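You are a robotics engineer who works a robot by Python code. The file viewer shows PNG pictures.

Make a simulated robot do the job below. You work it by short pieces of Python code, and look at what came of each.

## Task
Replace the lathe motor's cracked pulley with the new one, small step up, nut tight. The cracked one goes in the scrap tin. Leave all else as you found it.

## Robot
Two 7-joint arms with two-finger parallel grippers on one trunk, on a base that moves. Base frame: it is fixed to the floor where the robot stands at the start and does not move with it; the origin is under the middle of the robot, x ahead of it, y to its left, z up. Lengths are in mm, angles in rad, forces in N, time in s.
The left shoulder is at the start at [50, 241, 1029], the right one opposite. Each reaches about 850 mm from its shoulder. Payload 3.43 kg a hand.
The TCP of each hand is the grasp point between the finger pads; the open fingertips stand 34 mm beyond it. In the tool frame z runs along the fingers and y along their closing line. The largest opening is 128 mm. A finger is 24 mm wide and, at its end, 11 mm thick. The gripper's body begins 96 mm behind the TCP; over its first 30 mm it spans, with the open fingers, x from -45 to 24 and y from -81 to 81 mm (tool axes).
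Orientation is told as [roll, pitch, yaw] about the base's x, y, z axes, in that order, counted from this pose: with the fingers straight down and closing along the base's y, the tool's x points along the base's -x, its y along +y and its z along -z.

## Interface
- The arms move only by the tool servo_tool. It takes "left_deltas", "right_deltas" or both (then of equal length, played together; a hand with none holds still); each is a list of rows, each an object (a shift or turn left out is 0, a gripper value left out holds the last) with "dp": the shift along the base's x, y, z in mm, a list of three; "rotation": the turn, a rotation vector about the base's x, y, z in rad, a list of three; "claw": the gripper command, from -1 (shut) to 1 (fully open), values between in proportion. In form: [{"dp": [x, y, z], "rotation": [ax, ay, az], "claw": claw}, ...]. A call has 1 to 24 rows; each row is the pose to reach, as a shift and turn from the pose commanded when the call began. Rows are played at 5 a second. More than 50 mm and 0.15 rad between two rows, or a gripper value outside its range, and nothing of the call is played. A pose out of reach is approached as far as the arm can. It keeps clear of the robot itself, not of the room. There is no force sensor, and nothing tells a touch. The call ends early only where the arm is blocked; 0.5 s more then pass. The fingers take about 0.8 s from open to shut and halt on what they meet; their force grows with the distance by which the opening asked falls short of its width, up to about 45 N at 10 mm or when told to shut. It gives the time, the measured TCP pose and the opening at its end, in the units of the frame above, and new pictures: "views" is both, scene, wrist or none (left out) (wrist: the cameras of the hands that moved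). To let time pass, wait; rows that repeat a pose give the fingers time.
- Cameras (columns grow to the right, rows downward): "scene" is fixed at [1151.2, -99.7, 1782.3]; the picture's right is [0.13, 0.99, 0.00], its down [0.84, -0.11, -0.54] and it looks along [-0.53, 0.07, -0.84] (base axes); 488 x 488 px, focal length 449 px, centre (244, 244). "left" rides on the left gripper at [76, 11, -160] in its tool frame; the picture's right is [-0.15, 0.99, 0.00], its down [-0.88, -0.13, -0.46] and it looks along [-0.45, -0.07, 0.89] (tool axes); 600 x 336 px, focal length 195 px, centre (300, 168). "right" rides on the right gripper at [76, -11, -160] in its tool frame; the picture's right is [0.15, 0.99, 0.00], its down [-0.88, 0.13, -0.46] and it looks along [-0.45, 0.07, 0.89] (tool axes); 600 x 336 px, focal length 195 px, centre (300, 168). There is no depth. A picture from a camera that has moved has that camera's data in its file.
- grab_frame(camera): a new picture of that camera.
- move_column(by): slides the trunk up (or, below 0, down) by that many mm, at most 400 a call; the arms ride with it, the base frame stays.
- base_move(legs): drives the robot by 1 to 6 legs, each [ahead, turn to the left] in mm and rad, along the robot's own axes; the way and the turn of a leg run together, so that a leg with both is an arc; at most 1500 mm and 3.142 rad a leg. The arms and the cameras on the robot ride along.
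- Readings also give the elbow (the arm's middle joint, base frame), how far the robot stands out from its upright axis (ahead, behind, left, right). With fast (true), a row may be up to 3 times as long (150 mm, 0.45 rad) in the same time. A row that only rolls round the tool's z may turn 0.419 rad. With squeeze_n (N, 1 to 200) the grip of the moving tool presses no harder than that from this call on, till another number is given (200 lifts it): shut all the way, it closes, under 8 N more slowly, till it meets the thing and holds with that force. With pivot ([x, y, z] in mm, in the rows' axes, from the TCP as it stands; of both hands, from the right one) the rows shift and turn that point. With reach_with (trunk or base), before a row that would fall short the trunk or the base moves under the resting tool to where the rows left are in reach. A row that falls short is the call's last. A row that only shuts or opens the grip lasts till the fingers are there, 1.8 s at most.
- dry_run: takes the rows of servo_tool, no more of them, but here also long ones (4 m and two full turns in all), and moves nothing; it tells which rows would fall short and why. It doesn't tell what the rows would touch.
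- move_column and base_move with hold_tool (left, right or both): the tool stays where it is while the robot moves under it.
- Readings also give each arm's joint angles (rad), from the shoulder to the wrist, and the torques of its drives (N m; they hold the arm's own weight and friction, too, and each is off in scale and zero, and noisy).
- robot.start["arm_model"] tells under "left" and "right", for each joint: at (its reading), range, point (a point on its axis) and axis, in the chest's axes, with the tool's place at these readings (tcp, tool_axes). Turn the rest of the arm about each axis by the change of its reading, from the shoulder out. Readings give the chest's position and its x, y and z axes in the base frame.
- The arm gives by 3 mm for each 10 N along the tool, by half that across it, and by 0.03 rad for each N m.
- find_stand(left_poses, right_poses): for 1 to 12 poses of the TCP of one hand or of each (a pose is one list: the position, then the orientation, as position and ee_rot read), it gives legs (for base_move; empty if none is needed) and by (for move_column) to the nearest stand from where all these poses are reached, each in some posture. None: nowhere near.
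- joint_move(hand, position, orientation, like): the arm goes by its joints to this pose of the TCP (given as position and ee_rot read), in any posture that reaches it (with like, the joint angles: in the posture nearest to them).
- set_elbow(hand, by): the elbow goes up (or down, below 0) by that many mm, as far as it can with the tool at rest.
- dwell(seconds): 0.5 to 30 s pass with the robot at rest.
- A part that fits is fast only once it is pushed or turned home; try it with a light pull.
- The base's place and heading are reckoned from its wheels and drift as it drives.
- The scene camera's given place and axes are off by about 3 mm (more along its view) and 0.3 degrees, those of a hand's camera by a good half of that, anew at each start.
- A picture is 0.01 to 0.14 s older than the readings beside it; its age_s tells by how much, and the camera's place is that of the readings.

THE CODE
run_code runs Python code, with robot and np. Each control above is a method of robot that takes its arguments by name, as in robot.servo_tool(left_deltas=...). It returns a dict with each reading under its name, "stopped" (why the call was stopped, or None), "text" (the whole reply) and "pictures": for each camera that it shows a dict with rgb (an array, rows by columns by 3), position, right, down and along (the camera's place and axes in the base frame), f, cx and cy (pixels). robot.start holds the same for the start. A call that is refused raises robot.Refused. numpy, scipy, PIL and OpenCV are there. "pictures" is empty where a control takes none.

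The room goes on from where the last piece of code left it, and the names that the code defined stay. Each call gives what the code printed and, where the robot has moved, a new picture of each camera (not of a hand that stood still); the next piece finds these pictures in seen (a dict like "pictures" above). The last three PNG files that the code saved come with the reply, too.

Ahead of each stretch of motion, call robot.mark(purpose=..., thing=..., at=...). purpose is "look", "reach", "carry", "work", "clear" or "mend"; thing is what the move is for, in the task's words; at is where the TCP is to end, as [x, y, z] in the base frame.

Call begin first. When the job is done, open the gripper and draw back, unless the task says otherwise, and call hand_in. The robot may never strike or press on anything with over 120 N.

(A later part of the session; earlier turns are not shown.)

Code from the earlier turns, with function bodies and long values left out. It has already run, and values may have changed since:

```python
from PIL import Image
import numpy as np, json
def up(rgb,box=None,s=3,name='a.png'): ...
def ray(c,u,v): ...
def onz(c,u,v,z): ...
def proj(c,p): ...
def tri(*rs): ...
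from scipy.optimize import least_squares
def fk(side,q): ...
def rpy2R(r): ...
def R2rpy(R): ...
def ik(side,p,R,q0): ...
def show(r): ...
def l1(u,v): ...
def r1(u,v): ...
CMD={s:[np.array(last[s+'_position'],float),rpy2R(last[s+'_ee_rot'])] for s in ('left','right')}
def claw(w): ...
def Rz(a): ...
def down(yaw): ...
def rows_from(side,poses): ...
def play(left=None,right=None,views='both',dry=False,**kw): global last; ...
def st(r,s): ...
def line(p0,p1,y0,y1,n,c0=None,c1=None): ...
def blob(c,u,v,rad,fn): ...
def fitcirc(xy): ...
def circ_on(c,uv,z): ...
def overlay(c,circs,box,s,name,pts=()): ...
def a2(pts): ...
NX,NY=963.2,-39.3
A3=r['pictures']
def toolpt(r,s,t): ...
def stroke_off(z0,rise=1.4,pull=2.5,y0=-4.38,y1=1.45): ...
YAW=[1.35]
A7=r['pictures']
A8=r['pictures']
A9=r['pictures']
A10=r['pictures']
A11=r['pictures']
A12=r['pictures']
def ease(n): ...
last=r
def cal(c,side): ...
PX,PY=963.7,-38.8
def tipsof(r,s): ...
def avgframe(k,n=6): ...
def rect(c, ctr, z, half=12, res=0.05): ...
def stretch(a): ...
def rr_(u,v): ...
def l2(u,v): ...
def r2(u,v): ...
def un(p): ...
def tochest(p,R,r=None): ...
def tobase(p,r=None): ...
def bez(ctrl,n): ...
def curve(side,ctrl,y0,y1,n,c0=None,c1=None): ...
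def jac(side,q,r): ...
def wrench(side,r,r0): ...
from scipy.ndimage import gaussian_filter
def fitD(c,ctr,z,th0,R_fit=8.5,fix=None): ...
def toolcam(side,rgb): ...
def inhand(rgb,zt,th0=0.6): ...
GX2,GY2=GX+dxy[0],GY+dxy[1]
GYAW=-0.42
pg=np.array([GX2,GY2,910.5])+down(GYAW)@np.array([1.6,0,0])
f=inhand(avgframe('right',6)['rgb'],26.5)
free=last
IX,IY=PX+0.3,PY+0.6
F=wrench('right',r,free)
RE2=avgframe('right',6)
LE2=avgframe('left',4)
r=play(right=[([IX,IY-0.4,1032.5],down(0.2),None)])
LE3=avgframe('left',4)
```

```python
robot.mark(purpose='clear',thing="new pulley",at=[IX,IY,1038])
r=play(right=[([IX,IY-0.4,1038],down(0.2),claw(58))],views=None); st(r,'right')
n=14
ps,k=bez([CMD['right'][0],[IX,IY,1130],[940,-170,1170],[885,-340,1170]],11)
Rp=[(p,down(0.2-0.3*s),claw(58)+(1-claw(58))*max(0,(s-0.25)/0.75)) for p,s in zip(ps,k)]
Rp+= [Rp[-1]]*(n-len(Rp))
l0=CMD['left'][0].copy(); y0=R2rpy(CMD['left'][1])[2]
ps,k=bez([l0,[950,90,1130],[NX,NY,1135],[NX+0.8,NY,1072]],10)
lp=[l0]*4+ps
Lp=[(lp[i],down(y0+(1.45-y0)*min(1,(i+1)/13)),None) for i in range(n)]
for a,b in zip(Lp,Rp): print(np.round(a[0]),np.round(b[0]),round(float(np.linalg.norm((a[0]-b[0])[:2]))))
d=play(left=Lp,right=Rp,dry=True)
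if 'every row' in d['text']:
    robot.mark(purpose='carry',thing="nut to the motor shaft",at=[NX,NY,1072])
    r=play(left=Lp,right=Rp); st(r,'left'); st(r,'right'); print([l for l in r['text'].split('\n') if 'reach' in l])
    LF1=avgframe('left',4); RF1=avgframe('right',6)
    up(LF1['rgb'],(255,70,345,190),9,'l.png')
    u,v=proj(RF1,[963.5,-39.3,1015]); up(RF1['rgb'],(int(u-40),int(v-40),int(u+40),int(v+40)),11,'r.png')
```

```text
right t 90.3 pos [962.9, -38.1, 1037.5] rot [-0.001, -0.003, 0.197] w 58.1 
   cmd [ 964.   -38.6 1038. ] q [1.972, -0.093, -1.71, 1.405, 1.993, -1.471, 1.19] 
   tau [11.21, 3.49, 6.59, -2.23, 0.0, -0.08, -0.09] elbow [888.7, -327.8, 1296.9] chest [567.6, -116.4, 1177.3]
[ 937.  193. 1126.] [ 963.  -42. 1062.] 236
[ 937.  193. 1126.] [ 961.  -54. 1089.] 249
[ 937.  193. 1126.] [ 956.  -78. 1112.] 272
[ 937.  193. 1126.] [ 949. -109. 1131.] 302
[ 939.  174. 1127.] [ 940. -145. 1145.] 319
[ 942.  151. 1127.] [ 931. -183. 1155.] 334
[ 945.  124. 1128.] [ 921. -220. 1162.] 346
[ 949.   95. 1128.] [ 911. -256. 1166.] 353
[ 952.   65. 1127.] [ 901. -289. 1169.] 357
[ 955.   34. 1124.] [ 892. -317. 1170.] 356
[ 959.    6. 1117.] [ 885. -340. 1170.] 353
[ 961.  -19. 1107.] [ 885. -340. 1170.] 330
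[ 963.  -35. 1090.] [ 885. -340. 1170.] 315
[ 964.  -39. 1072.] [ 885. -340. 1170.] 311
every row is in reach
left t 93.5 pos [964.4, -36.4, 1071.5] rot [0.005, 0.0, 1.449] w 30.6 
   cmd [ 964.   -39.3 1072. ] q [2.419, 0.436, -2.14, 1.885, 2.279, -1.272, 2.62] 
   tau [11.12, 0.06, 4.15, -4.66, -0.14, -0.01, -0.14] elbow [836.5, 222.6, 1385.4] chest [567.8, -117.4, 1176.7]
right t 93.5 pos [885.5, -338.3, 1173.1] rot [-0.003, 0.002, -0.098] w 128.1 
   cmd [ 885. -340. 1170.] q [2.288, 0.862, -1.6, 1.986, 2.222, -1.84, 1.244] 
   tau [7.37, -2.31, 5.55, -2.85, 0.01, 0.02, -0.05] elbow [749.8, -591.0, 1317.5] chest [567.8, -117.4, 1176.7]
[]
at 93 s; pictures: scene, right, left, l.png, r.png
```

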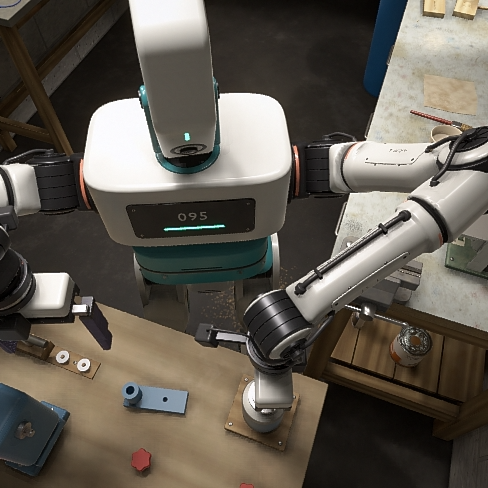

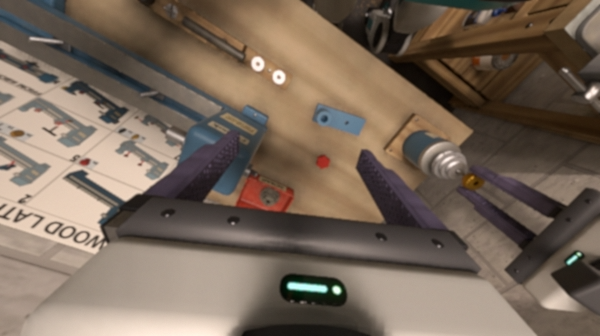

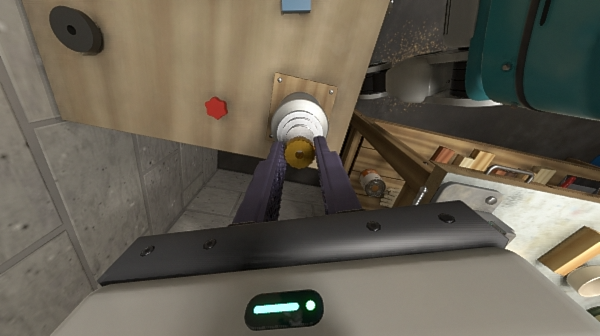

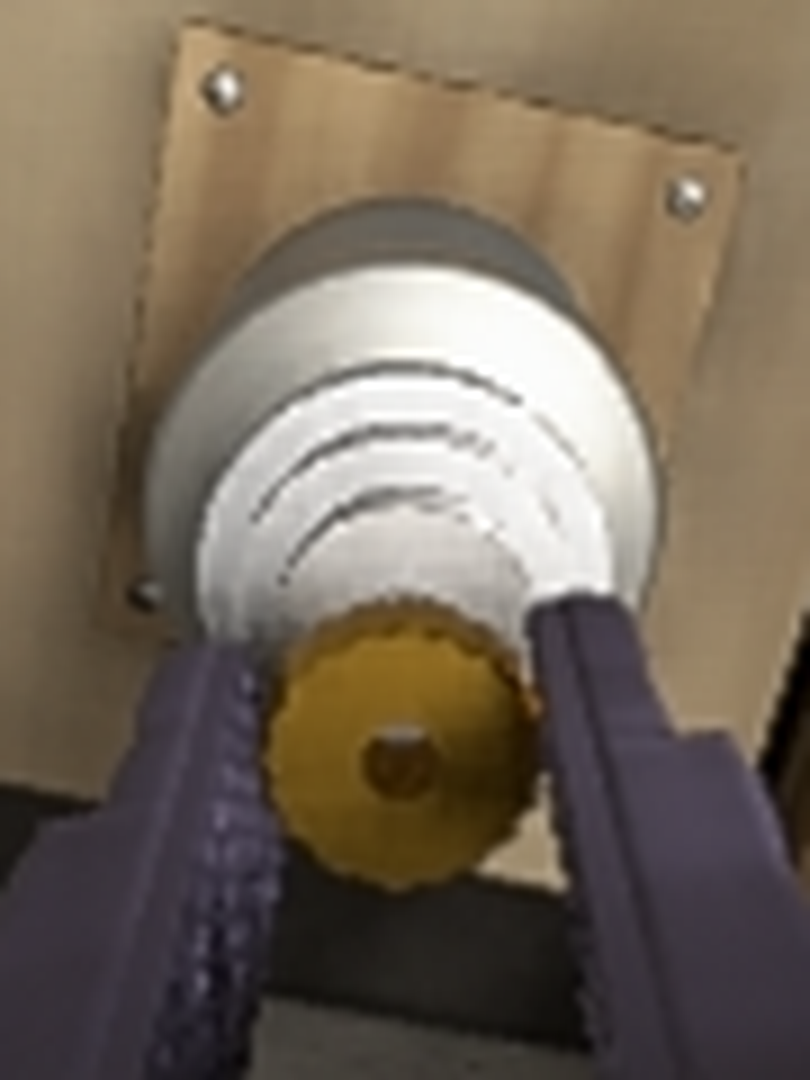

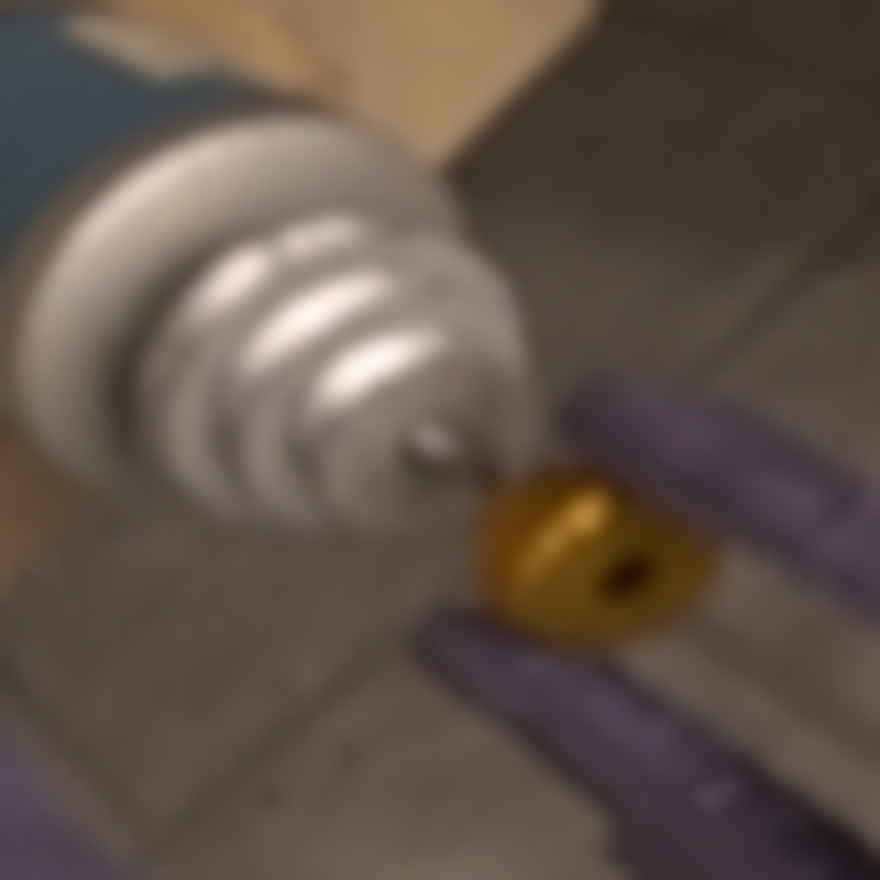

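```python
from scipy.ndimage import map_coordinates
def rimfit(rgb,zt,R0_=39.5,side='left',angs=np.radians(np.arange(-85,86,3)),win=3.0):
    c=toolcam(side,rgb); g=np.asarray(rgb,float).mean(-1); ctr=np.array([0.,0.]); R_=R0_
    for it in range(3):
        pts=[]
        for a in angs:
            rs=np.arange(R_-win,R_+win,0.1)
            uv=np.array([proj(c,[ctr[0]+x*np.cos(a),ctr[1]+x*np.sin(a),zt]) for x in rs])
            pr=map_coordinates(g,[uv[:,1]-.5,uv[:,0]-.5],order=3)
            dd=np.gradient(gaussian_filter(pr,4)); i=np.argmin(dd)
            pts.append(ctr+rs[i]*np.array([np.cos(a),np.sin(a)]))
        pts=np.array(pts)
        so=least_squares(lambda p:np.linalg.norm(pts-p[:2],axis=1)-p[2],[*ctr,R_],loss='soft_l1',f_scale=0.2)
        ctr,R_=so.x[:2],so.x[2]
    return np.round(so.x,2).tolist(),round(float(np.median(abs(so.fun))),2)
def nutfit(rgb,zt=23):
    c=toolcam('left',rgb)
    cc=blob(c,299.7,154.8,7,lambda a:(a[...,0]<np.percentile(a[...,0],34)))
    return circ_on(c,cc,zt)
for nm,im,z in (('A7',A7['left'],1051.2),('A8',A8['left'],1052.2),('A9',A9['left'],1053.6),('A10',A10['left'],1054.6),('A11',A11['left'],1058.6),('A12',A12['left'],1126),('F1',LF1,1072)):
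    print(nm,rimfit(im['rgb'],z-960),np.round(nutfit(im['rgb'])[0],2).tolist())
```

```text
A7 ([-1.02, 0.45, 40.55], 0.2) [-3.33, 1.58]
A8 ([-1.69, 0.37, 40.64], 0.32) [-3.67, 1.48]
A9 ([-1.83, 0.2, 40.8], 0.31) [-3.57, 1.33]
A10 ([-1.48, 0.24, 40.86], 0.28) [-3.33, 1.44]
A11 ([-0.54, 0.81, 40.65], 0.2) [-3.11, 1.39]
A12 ([-0.62, 2.44, 40.49], 0.2) [-3.66, 1.34]
F1 ([-0.78, 0.58, 40.62], 0.29) [-3.45, 1.5]
at 93 s; pictures: none, as the robot has not moved
```

```python
free=last
TX,TY=963.6,-40.0
robot.mark(purpose='carry',thing="nut onto the motor shaft",at=[TX,TY,1055])
r=play(left=[([TX,TY,z],down(1.45),None) for z in (1065,1059,1056,1053.5)]); st(r,'left'); print(wrench('left',r,free))
LF2=avgframe('left',4); print(rimfit(LF2['rgb'],r['left_position'][2]-960))
up(LF2['rgb'],(255,95,345,190),11,'l.png')
```

```text
left t 94.8 pos [964.2, -36.9, 1053.7] rot [0.002, -0.001, 1.447] w 30.6 
   cmd [ 963.6  -40.  1053.5] q [2.407, 0.422, -2.173, 1.909, 2.258, -1.22, 2.632] 
   tau [11.39, -0.97, 4.77, -4.39, 0.33, 0.68, -0.16] elbow [841.4, 221.0, 1382.8] chest [567.9, -117.2, 1176.6]
(array([-1.7, -3.7, -0.5]), array([ 0.3, -0.4,  0.2]))
([-0.27, 0.26, 40.44], 0.2)
at 95 s; pictures: scene, left, l.png
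```

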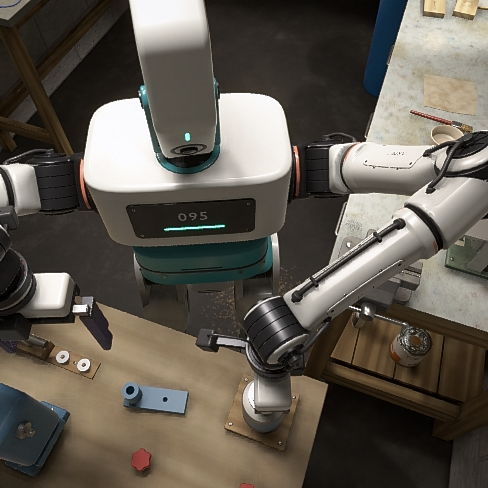

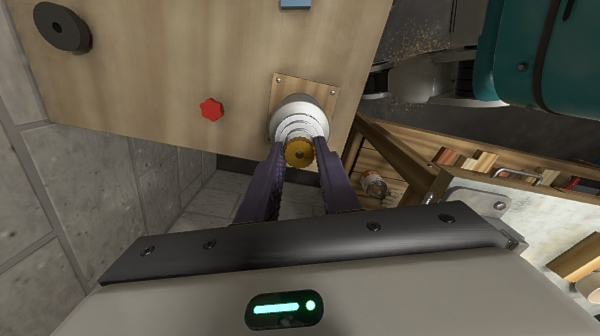

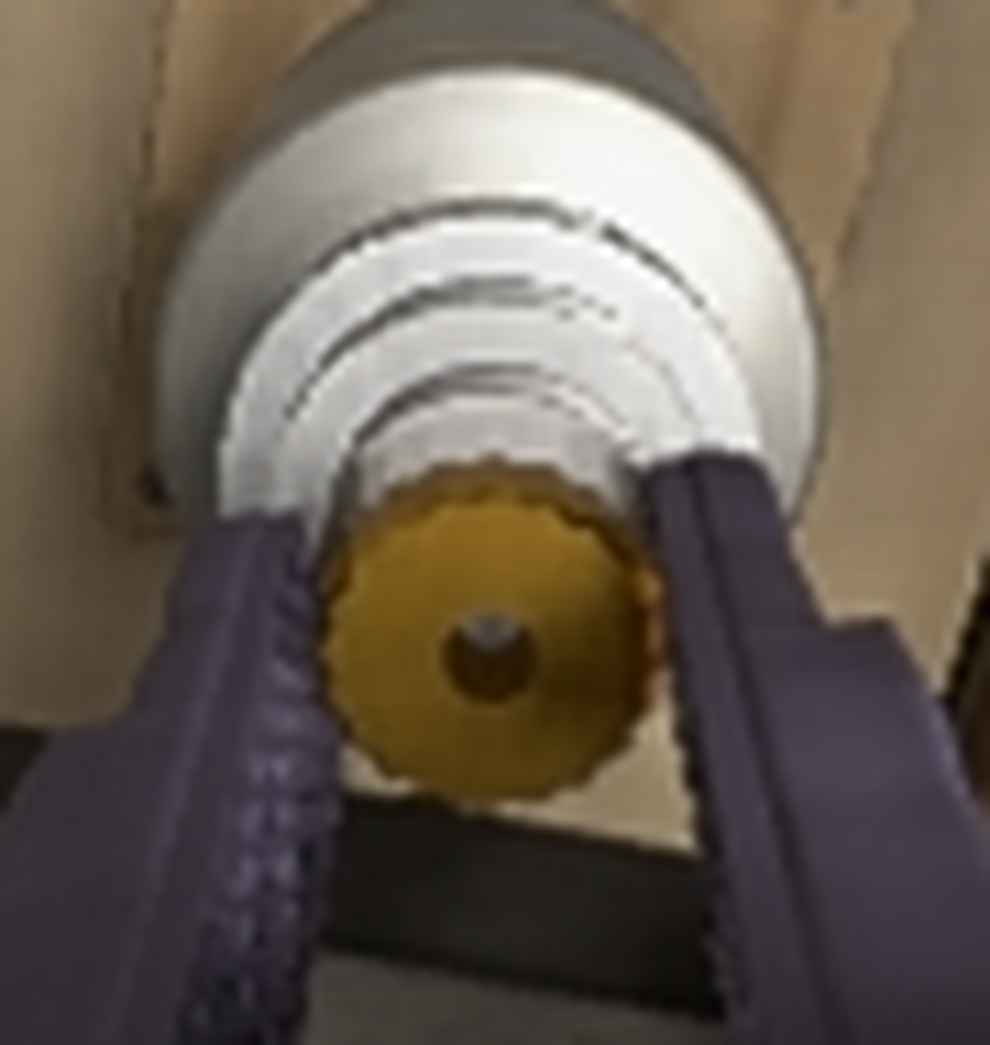

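```python
TX,TY=963.7,-39.4
robot.mark(purpose='work',thing="nut",at=[TX,TY,1052])
pa=np.array([TX,TY,1051.3]); pb=np.array([TX,TY,1050.0])
path=[(pa,down(1.35),None)]+line(pa,pb,1.35,-4.38,17)
r=play(left=path); st(r,'left'); YAW[0]=-4.38; TURN=[5.83]
LF3=avgframe('left',4)
up(LF3['rgb'],(255,95,345,190),11,'l.png')
```

```text
left t 98.8 pos [962.8, -37.5, 1052.3] rot [0.003, -0.001, 1.903] w 30.6 
   cmd [ 963.7  -39.4 1050. ] q [1.806, 0.564, -1.475, 1.913, 1.838, -1.71, -2.941] 
   tau [9.48, -1.74, 4.22, -1.7, -0.46, 1.13, -0.2] elbow [904.2, 255.3, 1242.2] chest [567.7, -115.7, 1175.5]
at 99 s; pictures: scene, left, l.png
```

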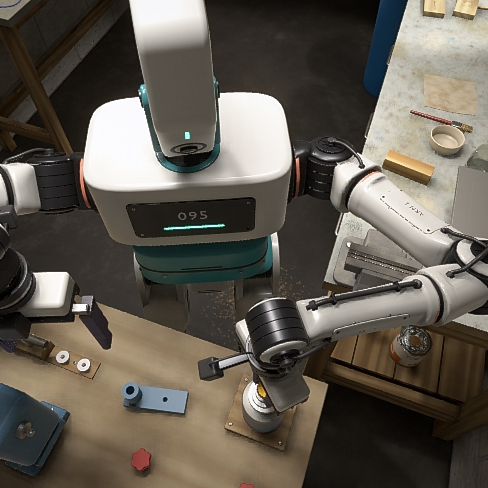

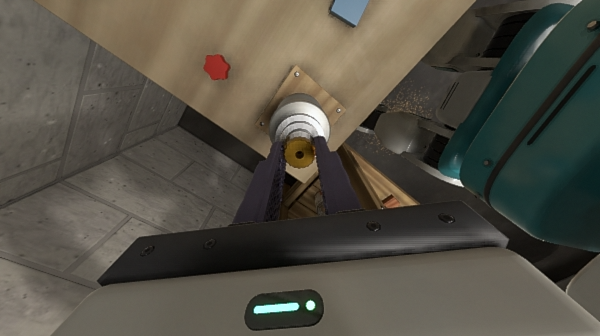

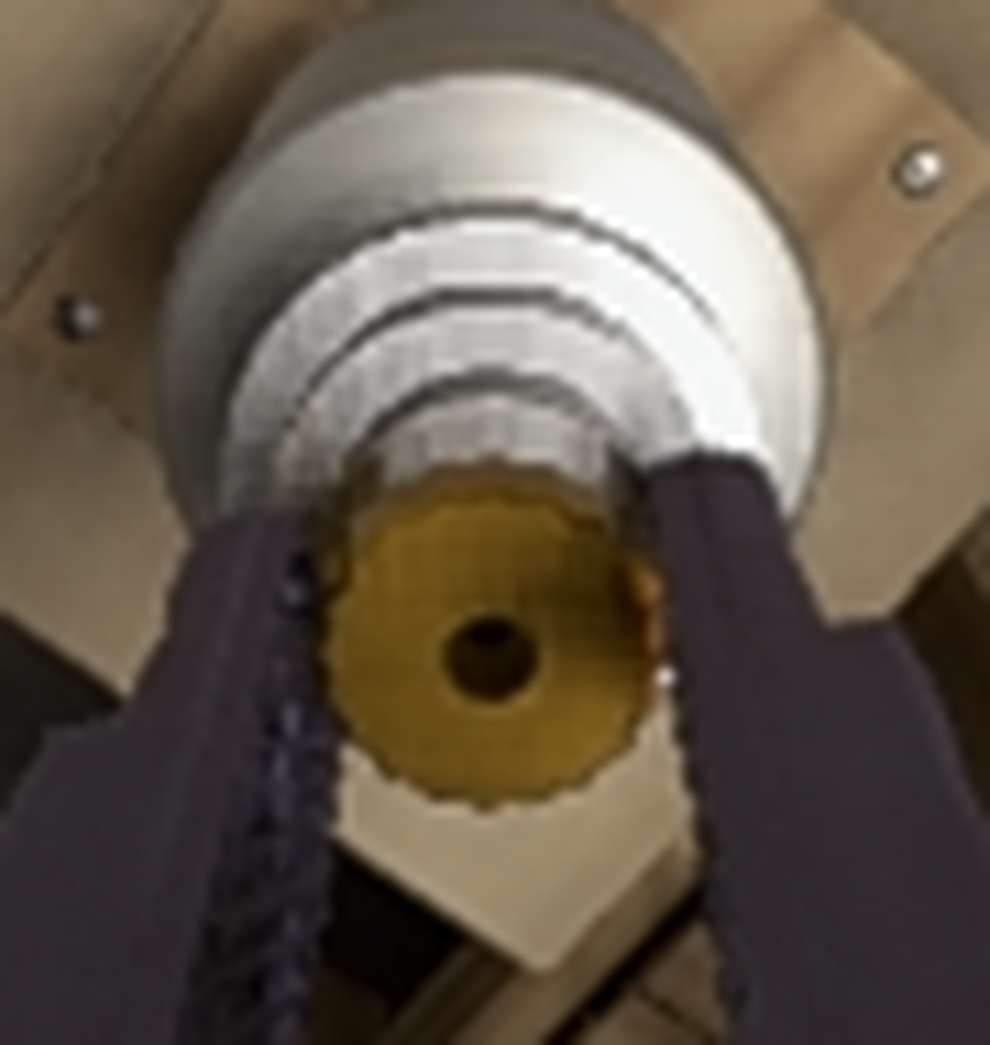

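```python
pre=last
r=play(left=[([TX,TY,1055.5],down(-4.38),None)],views=None); st(r,'left'); print(wrench('left',r,pre))
```

```text
left t 99.2 pos [962.9, -37.5, 1052.3] rot [0.003, -0.001, 1.902] w 30.6 
   cmd [ 963.7  -39.4 1055.5] q [1.806, 0.564, -1.471, 1.915, 1.838, -1.712, -2.941] 
   tau [13.46, -0.64, 6.58, -3.32, -0.38, 0.35, -0.21] elbow [904.2, 255.3, 1242.2] chest [567.1, -114.6, 1176.9]
(array([ 2.9,  1.2, 12.5]), array([0.7, 0.8, 0. ]))
at 99 s; pictures: scene
```

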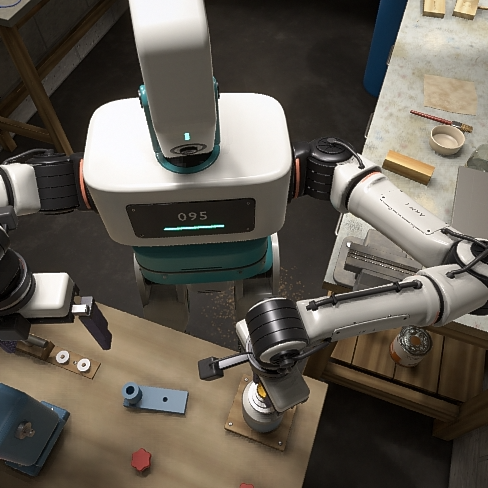

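```python
def regrip(z0,y0=1.65):
    p=np.array([TX,TY,z0]); ycur=YAW[0]
    robot.mark(purpose='work',thing="nut",at=list(p))
    n=int(np.ceil(abs(y0-ycur)/0.41))
    r=play(left=[(p,down(ycur),claw(44))]*3+line(p,p,ycur,y0,n),views=None)
    r=play(left=[(p,down(y0),-1.0)],views=None); YAW[0]=y0
    return r
def turn(y1,step=0.41,views='wrist'):
    p=CMD['left'][0].copy(); dy=YAW[0]-y1
    n=int(np.ceil(abs(dy)/step))
    r=play(left=line(p,p-[0,0,1.25*dy/(2*np.pi)],YAW[0],y1,n),views=views); YAW[0]=y1; TURN[0]+=dy
    err=(r['left_ee_rot'][2]-y1+np.pi)%(2*np.pi)-np.pi
    print('total',round(TURN[0],2),'z',r['left_position'][2],'cmd',round(CMD['left'][0][2],1),'yaw err',round(err,3),'tau',r['left_joint torques'],'w',r['left_grip_width'],'q7',r['left_joint angles'][6])
    return r
z=1052.5
for i in range(3):
    r=regrip(z); print('grip',r['left_position'],r['left_grip_width'],r['left_joint torques'],r['left_joint angles'][6])
    r=turn(-4.3); z-=1.18
    if r['stopped'] or abs(r['left_joint torques'][6]+0.1)>0.3: break
up(avgframe('left',4)['rgb'],(255,95,345,190),11,'l.png')
```

```text
grip [964.3, -39.0, 1051.4] 29.9 [11.15, 0.67, 2.95, -5.67, -0.67, -0.18, -0.09] 2.817
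total 11.78 z 1051.1 cmd 1051.3 yaw err 0.004 tau [13.86, 0.26, 7.16, -2.44, -0.3, 0.02, -0.09] w 29.9 q7 -2.854
grip [962.8, -38.3, 1052.1] 30.4 [11.54, -0.1, 4.39, -4.39, -0.05, -0.02, -0.12] 2.836
total 17.73 z 1050.6 cmd 1050.1 yaw err -0.001 tau [12.45, -0.62, 5.41, -3.42, -0.79, 0.11, -0.19] w 30.4 q7 -2.862
grip [963.7, -36.6, 1050.1] 29.9 [11.41, 0.0, 4.09, -4.86, -0.33, 0.02, -0.14] 2.838
total 23.68 z 1049.7 cmd 1049.0 yaw err 0.001 tau [13.01, -1.34, 6.95, -3.12, -0.68, 0.68, -0.19] w 29.9 q7 -2.855
at 126 s; pictures: scene, left, l.png
```

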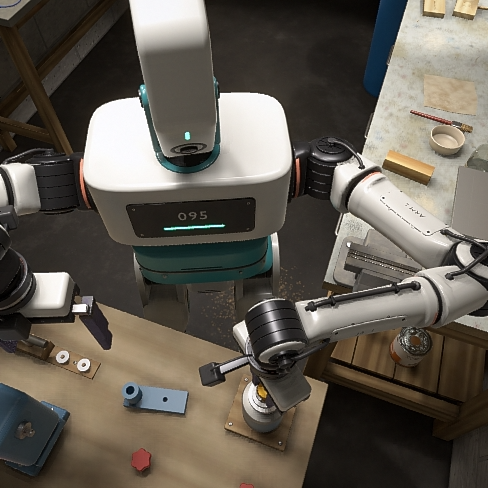

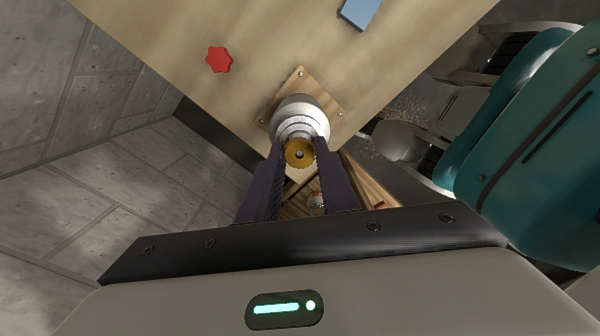

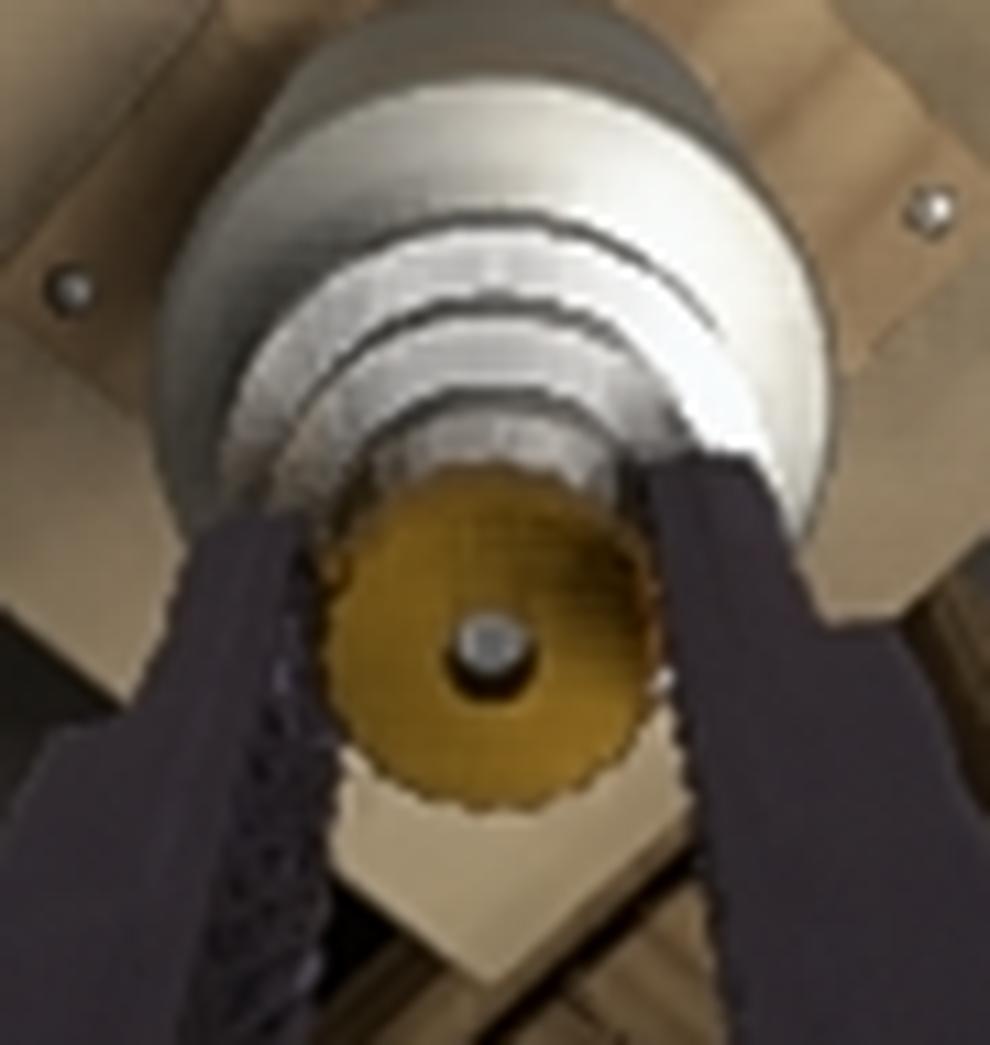

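```python
r=regrip(z); print('grip',r['left_position'],r['left_grip_width'],r['left_joint torques'])
r=turn(-3.1,views=None)
if not r['stopped'] and abs(r['left_joint torques'][6]+0.1)<0.25:
    r=turn(-4.3,step=0.3)
LF4=avgframe('left',4)
up(LF4['rgb'],(255,95,345,190),11,'l.png')
```

```text
grip [962.3, -39.0, 1046.3] 30.1 [11.37, 0.18, 4.18, -4.85, -0.28, 0.05, -0.1]
total 28.43 z 1046.4 cmd 1048.0 yaw err -0.004 tau [13.33, -1.48, 7.57, -2.61, -0.1, 0.91, -0.15] w 29.8 q7 -1.677
total 29.63 z 1046.0 cmd 1047.8 yaw err -0.001 tau [13.42, -0.23, 6.22, -2.12, -0.34, 0.32, -0.09] w 29.8 q7 -2.859
at 136 s; pictures: scene, l.png
```

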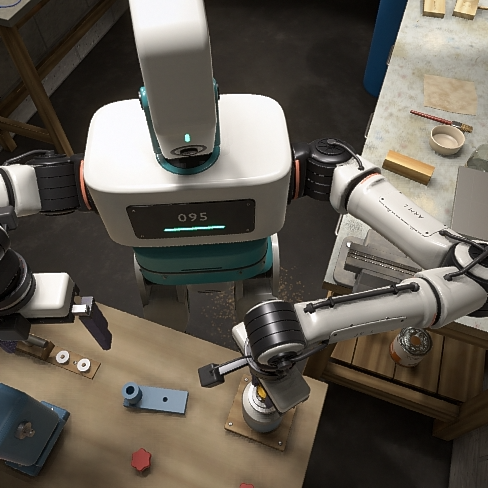

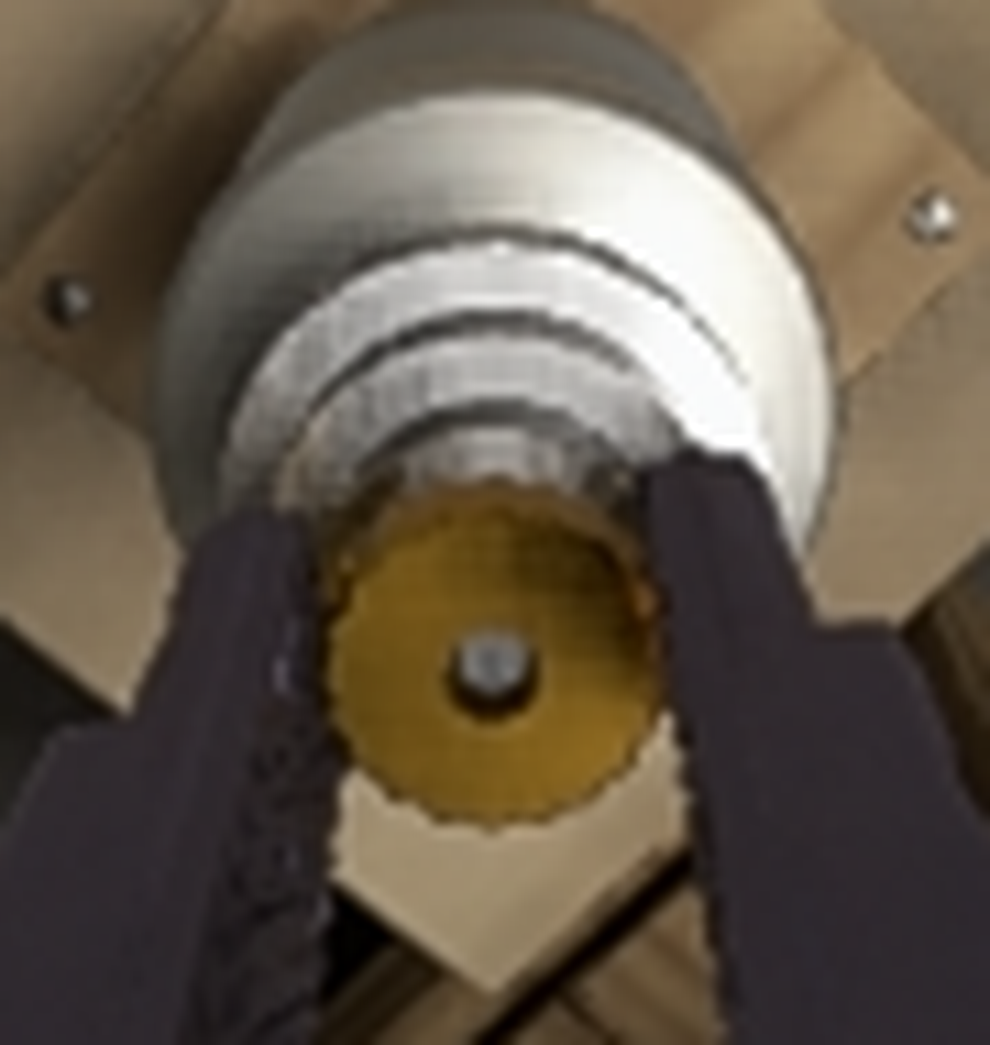

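```python
r=regrip(1049.3); print('grip',r['left_position'],r['left_grip_width'],r['left_joint torques'])
LF5=avgframe('left',4)
while YAW[0]>-4.2:
    r=turn(max(-4.3,YAW[0]-1.0),step=0.26,views=None)
    if r['stopped'] or abs(r['left_joint torques'][6]+0.1)>0.25: break
LF6=avgframe('left',4)
up(LF5['rgb'],(255,95,345,190),11,'l1.png')
up(LF6['rgb'],(255,95,345,190),11,'l.png')
```

```text
grip [963.6, -37.9, 1049.2] 30.5 [12.02, 0.17, 3.98, -5.13, -0.67, 0.2, -0.1]
total 30.63 z 1049.3 cmd 1049.1 yaw err 0.003 tau [11.34, -0.36, 4.96, -5.03, -0.67, 0.44, -0.15] w 30.5 q7 1.941
total 31.63 z 1049.6 cmd 1048.9 yaw err 0.001 tau [11.14, -1.61, 5.66, -3.2, -0.04, 0.43, -0.26] w 30.1 q7 0.995
total 32.63 z 1048.5 cmd 1048.7 yaw err 0.009 tau [11.44, -0.31, 5.08, -3.28, -0.55, -0.29, -0.42] w 30.1 q7 0.042
at 144 s; pictures: scene, left, l1.png, l.png
```

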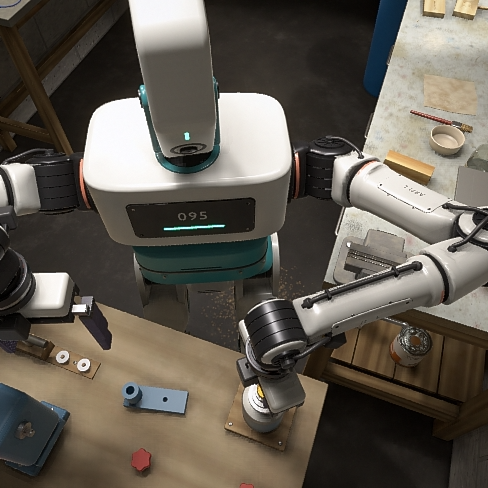

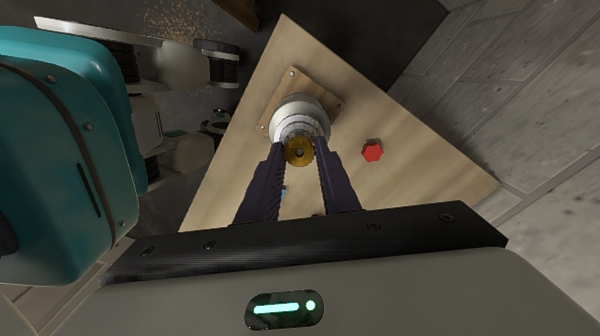

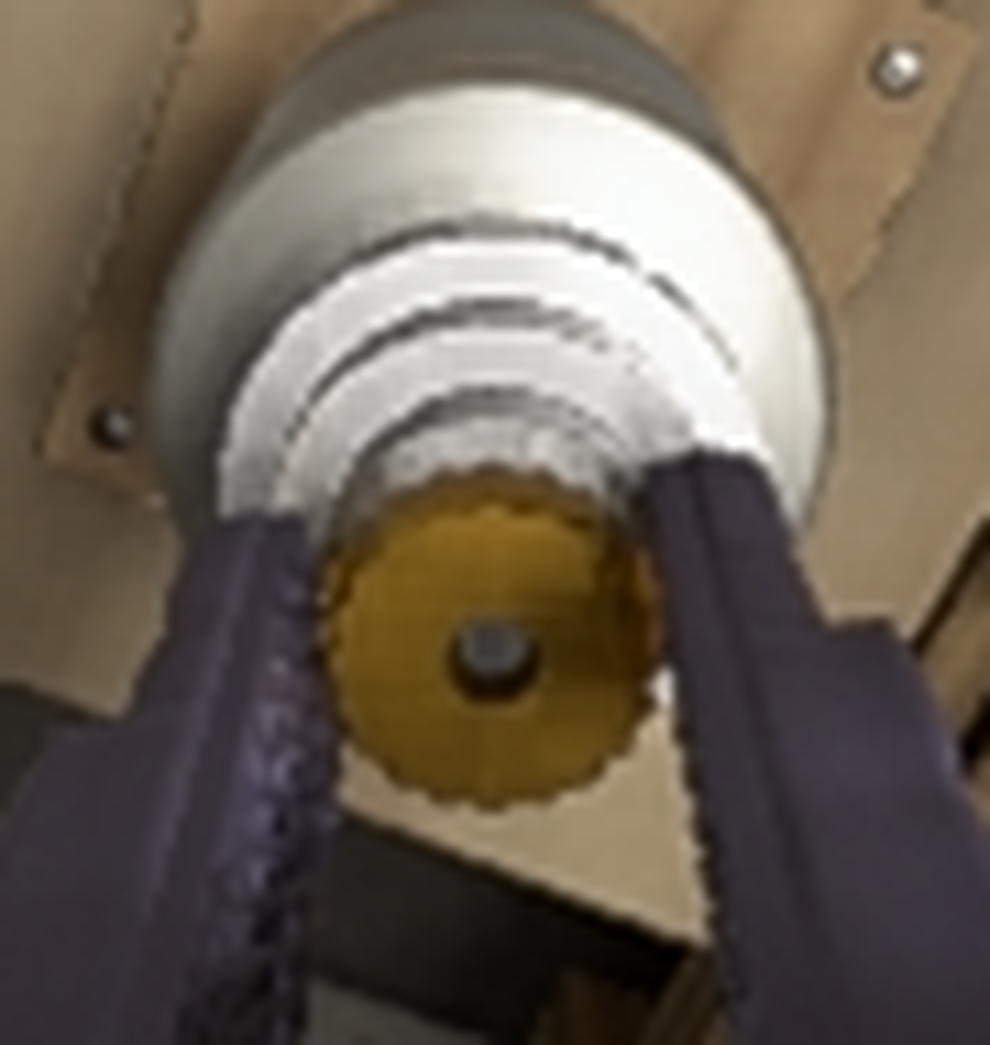

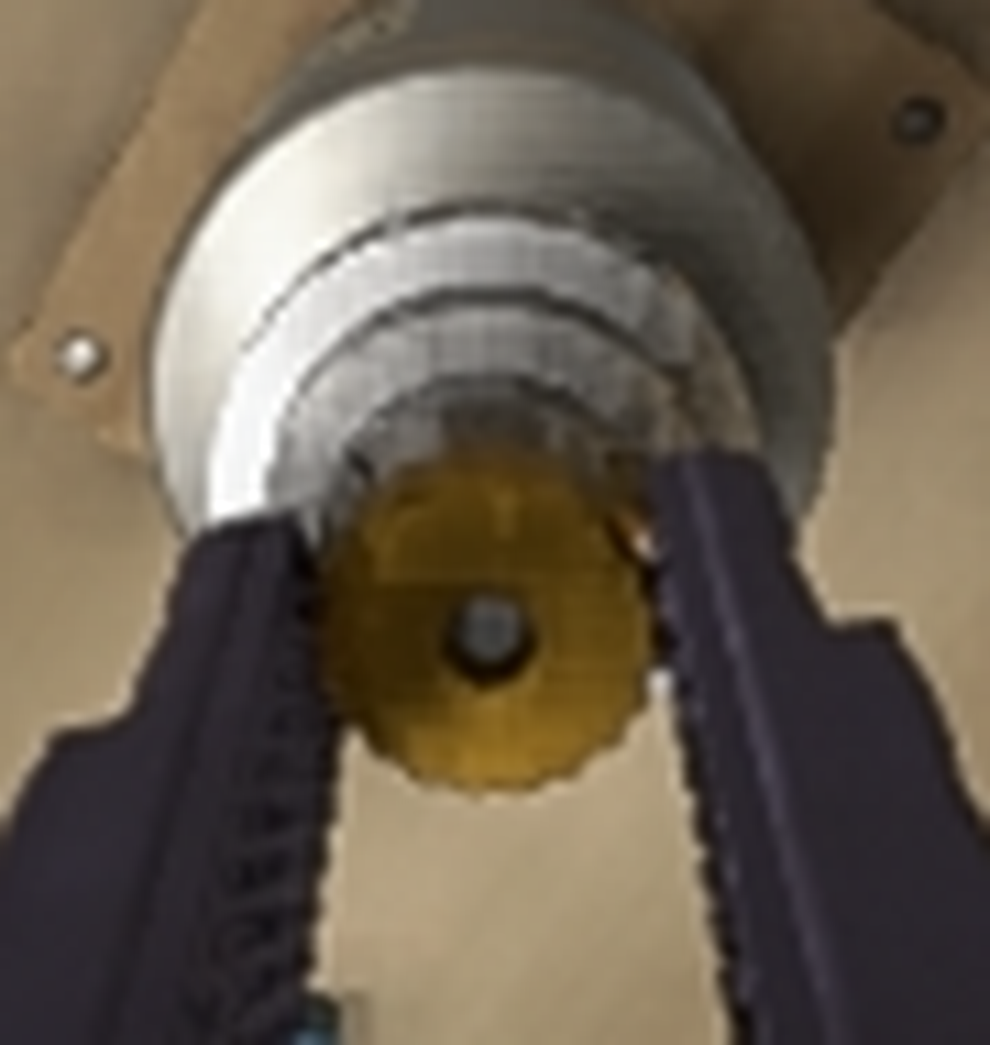

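```python
def knurl(rgb,zt=23,ctr0=None):
    c=toolcam('left',rgb); a=np.asarray(rgb,float); g=a[...,0]-a[...,2]
    ctr=np.array(ctr0 if ctr0 is not None else [-1.5,0.5])
    angs=np.radians(np.r_[np.arange(115,246,1.0)])
    rs=np.arange(11,18,0.1); out=[]
    for an in angs:
        uv=np.array([proj(c,[ctr[0]+x*np.cos(an),ctr[1]+x*np.sin(an),zt]) for x in rs])
        out.append([map_coordinates(a[...,k],[uv[:,1]-.5,uv[:,0]-.5],order=3) for k in range(3)])
    return angs,np.array(out)
def knurlphase(rgb,ctr0=None):
    angs,o=knurl(rgb,ctr0=ctr0); b=o[:,2,:]
    s=b.sum(1); s=s-gaussian_filter(s,6); w=np.hanning(len(s))
    res={n:np.sum(s*w*np.exp(-1j*n*angs)) for n in range(12,37)}
    n=max(res,key=lambda k:abs(res[k]))
    return n,{k:(round(abs(res[k])),round(np.degrees(-np.angle(res[k])/k),1)) for k in (18,20,24)}
for nm,im in (('F2',LF2),('F3',LF3),('F4',LF4),('F5',LF5),('F6',LF6)): print(nm,knurlphase(im['rgb']))
r=turn(YAW[0]-0.14,step=0.15,views=None)
LF7=avgframe('left',4); print(knurlphase(LF7['rgb']))
a=Image.fromarray(LF6['rgb'].astype('uint8')).crop((277,130,323,176)).resize((690,690),Image.LANCZOS)
b=Image.fromarray(LF7['rgb'].astype('uint8')).crop((277,130,323,176)).resize((690,690),Image.LANCZOS)
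Image.fromarray(np.hstack([np.asarray(a),np.asarray(b)])).save('l.png')
```

```text
F2 (19, {18: (5900, np.float64(3.0)), 20: (6192, np.float64(2.4)), 24: (1902, np.float64(0.1))})
F3 (19, {18: (7185, np.float64(2.7)), 20: (7631, np.float64(2.7)), 24: (1004, np.float64(4.6))})
F4 (21, {18: (499, np.float64(-2.7)), 20: (2482, np.float64(0.2)), 24: (656, np.float64(0.0))})
F5 (20, {18: (6428, np.float64(0.1)), 20: (8749, np.float64(-0.2)), 24: (1282, np.float64(0.5))})
F6 (18, {18: (5758, np.float64(6.4)), 20: (3744, np.float64(5.0)), 24: (1350, np.float64(-2.4))})
total 32.77 z 1048.4 cmd 1048.7 yaw err 0.012 tau [11.2, -0.9, 4.89, -2.33, -0.32, -0.14, -0.53] w 30.0 q7 -0.089
(18, {18: (4850, np.float64(-1.9)), 20: (3147, np.float64(-1.9)), 24: (1967, np.float64(3.0))})
at 145 s; pictures: scene, left, l.png
```

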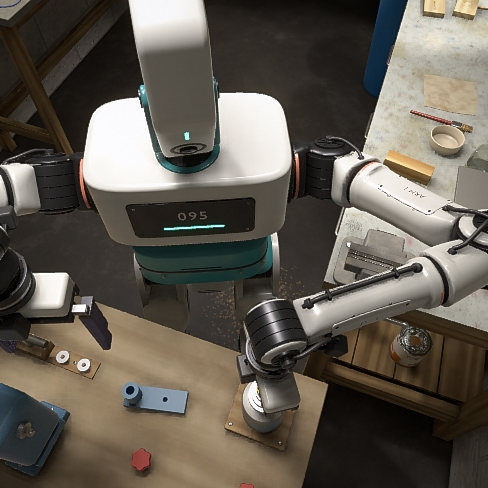

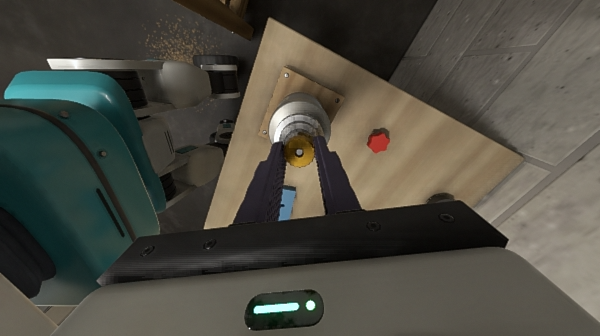

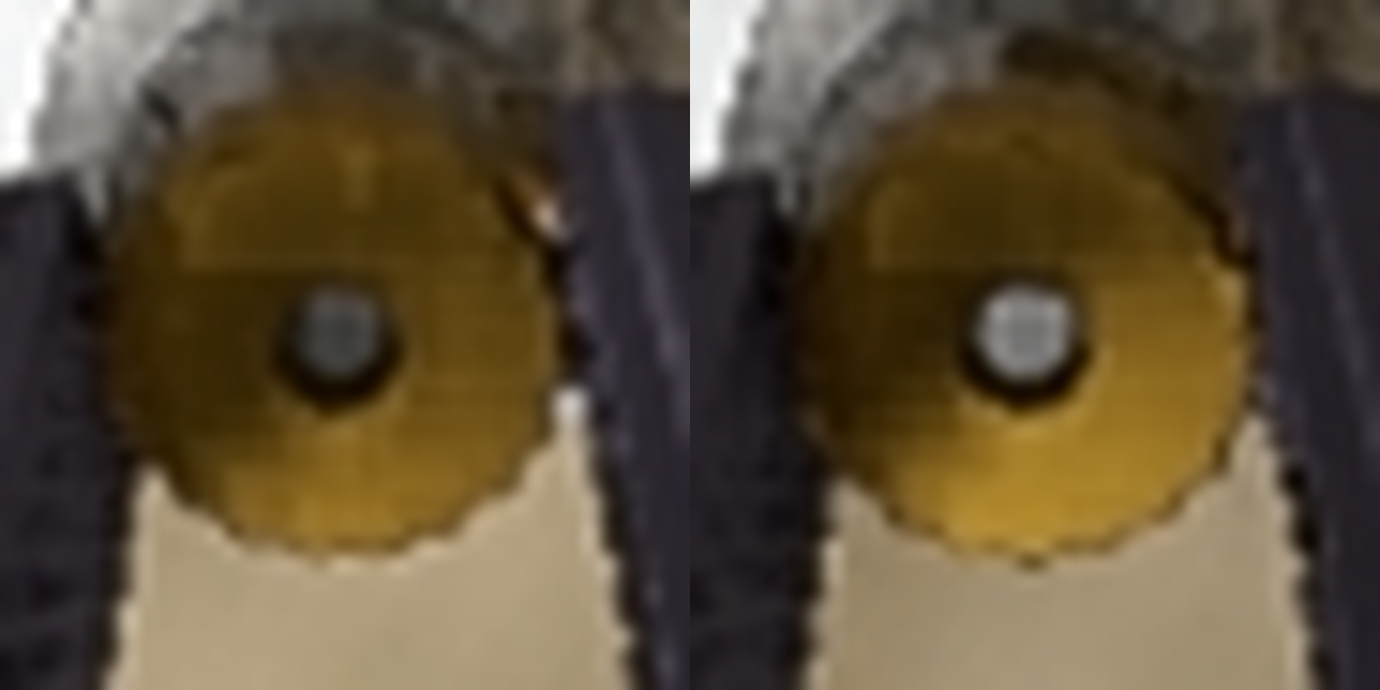

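```python
r=turn(YAW[0]-0.28,step=0.15,views=None); LF8=avgframe('left',4); print(knurlphase(LF8['rgb']))
r=turn(YAW[0]-0.14,step=0.15,views=None); LF9=avgframe('left',4); print(knurlphase(LF9['rgb']))
a=Image.fromarray(np.asarray(A3['left']['rgb']).astype('uint8')).crop((277,130,323,176)).resize((690,690),Image.LANCZOS)
b=Image.fromarray(LF9['rgb'].astype('uint8')).crop((277,130,323,176)).resize((690,690),Image.LANCZOS)
Image.fromarray(np.hstack([np.asarray(a),np.asarray(b)])).save('l.png')
```

```text
total 33.05 z 1048.2 cmd 1048.6 yaw err 0.013 tau [11.11, -0.47, 5.29, -2.11, -0.31, -0.12, -0.58] w 30.3 q7 -0.365
(20, {18: (2058, np.float64(-6.8)), 20: (2539, np.float64(-5.7)), 24: (243, np.float64(-5.4))})
total 33.19 z 1048.0 cmd 1048.6 yaw err 0.001 tau [12.54, 0.13, 5.89, -3.14, -0.91, -0.32, -0.3] w 30.1 q7 -0.513
(19, {18: (4150, np.float64(0.4)), 20: (3885, np.float64(1.4)), 24: (2222, np.float64(-7.0))})
at 146 s; pictures: scene, left, l.png
```

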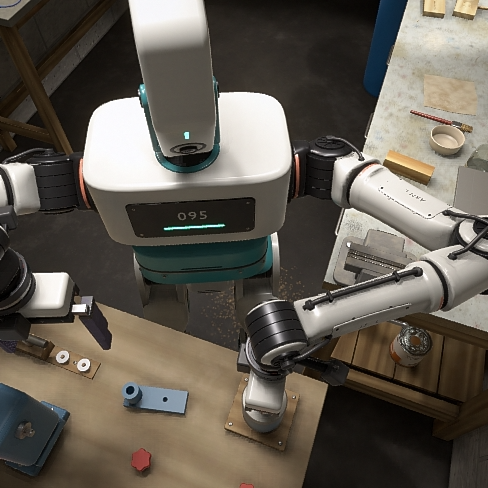

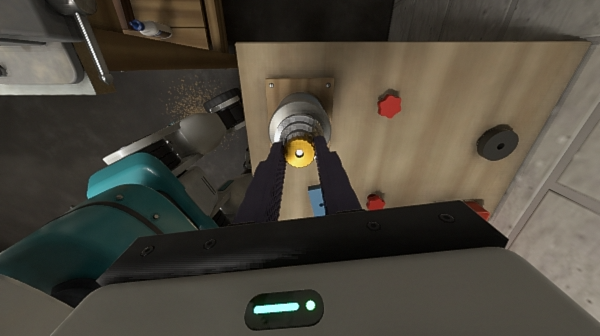

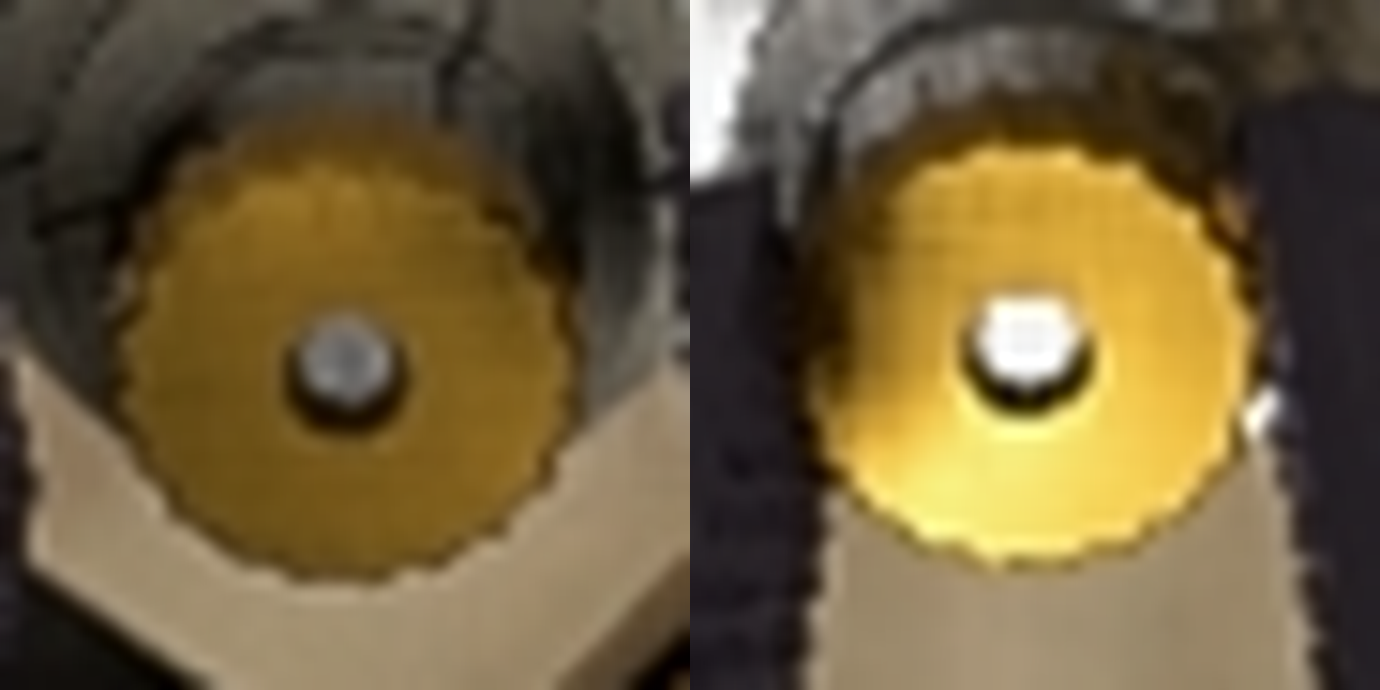

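```python
def edge(rgb,zt=23,a0=118,a1=243):
    c=toolcam('left',rgb); a=np.asarray(rgb,float)
    g=(a[...,0]-a[...,2])/(a.sum(-1)+30)
    ctr=np.array([-0.5,0.5]); angs=np.radians(np.arange(a0,a1,1.0)); rs=np.arange(11.5,18.5,0.05)
    for it in range(2):
        pts=[]
        for an in angs:
            uv=np.array([proj(c,[ctr[0]+x*np.cos(an),ctr[1]+x*np.sin(an),zt]) for x in rs])
            pr=map_coordinates(a[...,2],[uv[:,1]-.5,uv[:,0]-.5],order=3)
            lo,hi=pr[:20].mean(),pr[-20:].mean()
            fr=np.clip((pr-lo)/(hi-lo),0,1)
            re=rs[-1]-fr.sum()*0.05
            pts.append(ctr+re*np.array([np.cos(an),np.sin(an)]))
        pts=np.array(pts)
        so=least_squares(lambda p:np.linalg.norm(pts-p,axis=1)-15.0,ctr,loss='soft_l1',f_scale=0.3); ctr=so.x
    d=pts-ctr; return ctr,np.arctan2(d[:,1],d[:,0])%(2*np.pi),np.linalg.norm(d,axis=1)
import PIL.ImageDraw as ID
im=Image.new('RGB',(1300,900),'white'); dr=ID.Draw(im)
for i,(nm,x) in enumerate((('F5',LF5),('F6',LF6),('F7',LF7),('F8',LF8),('F9',LF9))):
    ctr,an,rad=edge(x['rgb'],a0=130,a1=232); s=rad-gaussian_filter(rad,7); w=np.hanning(len(s))**.5
    res={n:np.sum(s*w*np.exp(-1j*n*(an-np.pi))) for n in range(12,30)}
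    nb=max(res,key=lambda k:abs(res[k]))
    print(nm,np.round(ctr,2).tolist(),nb,{k:(round(abs(res[k]),1),round(float(np.degrees(-np.angle(res[k])/k)),1)) for k in (18,20)})
    dr.line([((np.degrees(a)-125)*11,90+170*i-120*v) for a,v in zip(an,s)],fill='black',width=2); dr.text((5,170*i+10),nm,fill='red')
for a in range(130,240,10): dr.line([((a-125)*11,0),((a-125)*11,900)],fill='lightblue')
im.save('k.png')
ims=[np.asarray(Image.fromarray(x['rgb'].astype('uint8')).crop((280,150,320,173)).resize((720,414),Image.LANCZOS)) for x in (LF6,LF7,LF8,LF9)]
Image.fromarray(np.vstack([np.hstack(ims[:2]),np.hstack(ims[2:])])).save('l.png')
```

```text
F5 [-2.38, 0.16] 19 {18: (np.float64(9.6), 8.7), 20: (np.float64(9.2), 8.2)}
F6 [-0.53, 0.28] 18 {18: (np.float64(6.8), -3.6), 20: (np.float64(5.4), -3.9)}
F7 [-0.83, -0.02] 18 {18: (np.float64(6.4), 6.6), 20: (np.float64(5.1), 5.1)}
F8 [-1.57, 0.09] 18 {18: (np.float64(8.0), 1.0), 20: (np.float64(6.7), 1.3)}
F9 [-1.28, 1.23] 16 {18: (np.float64(7.9), -4.1), 20: (np.float64(4.7), -6.8)}
at 146 s; pictures: k.png, l.png
```

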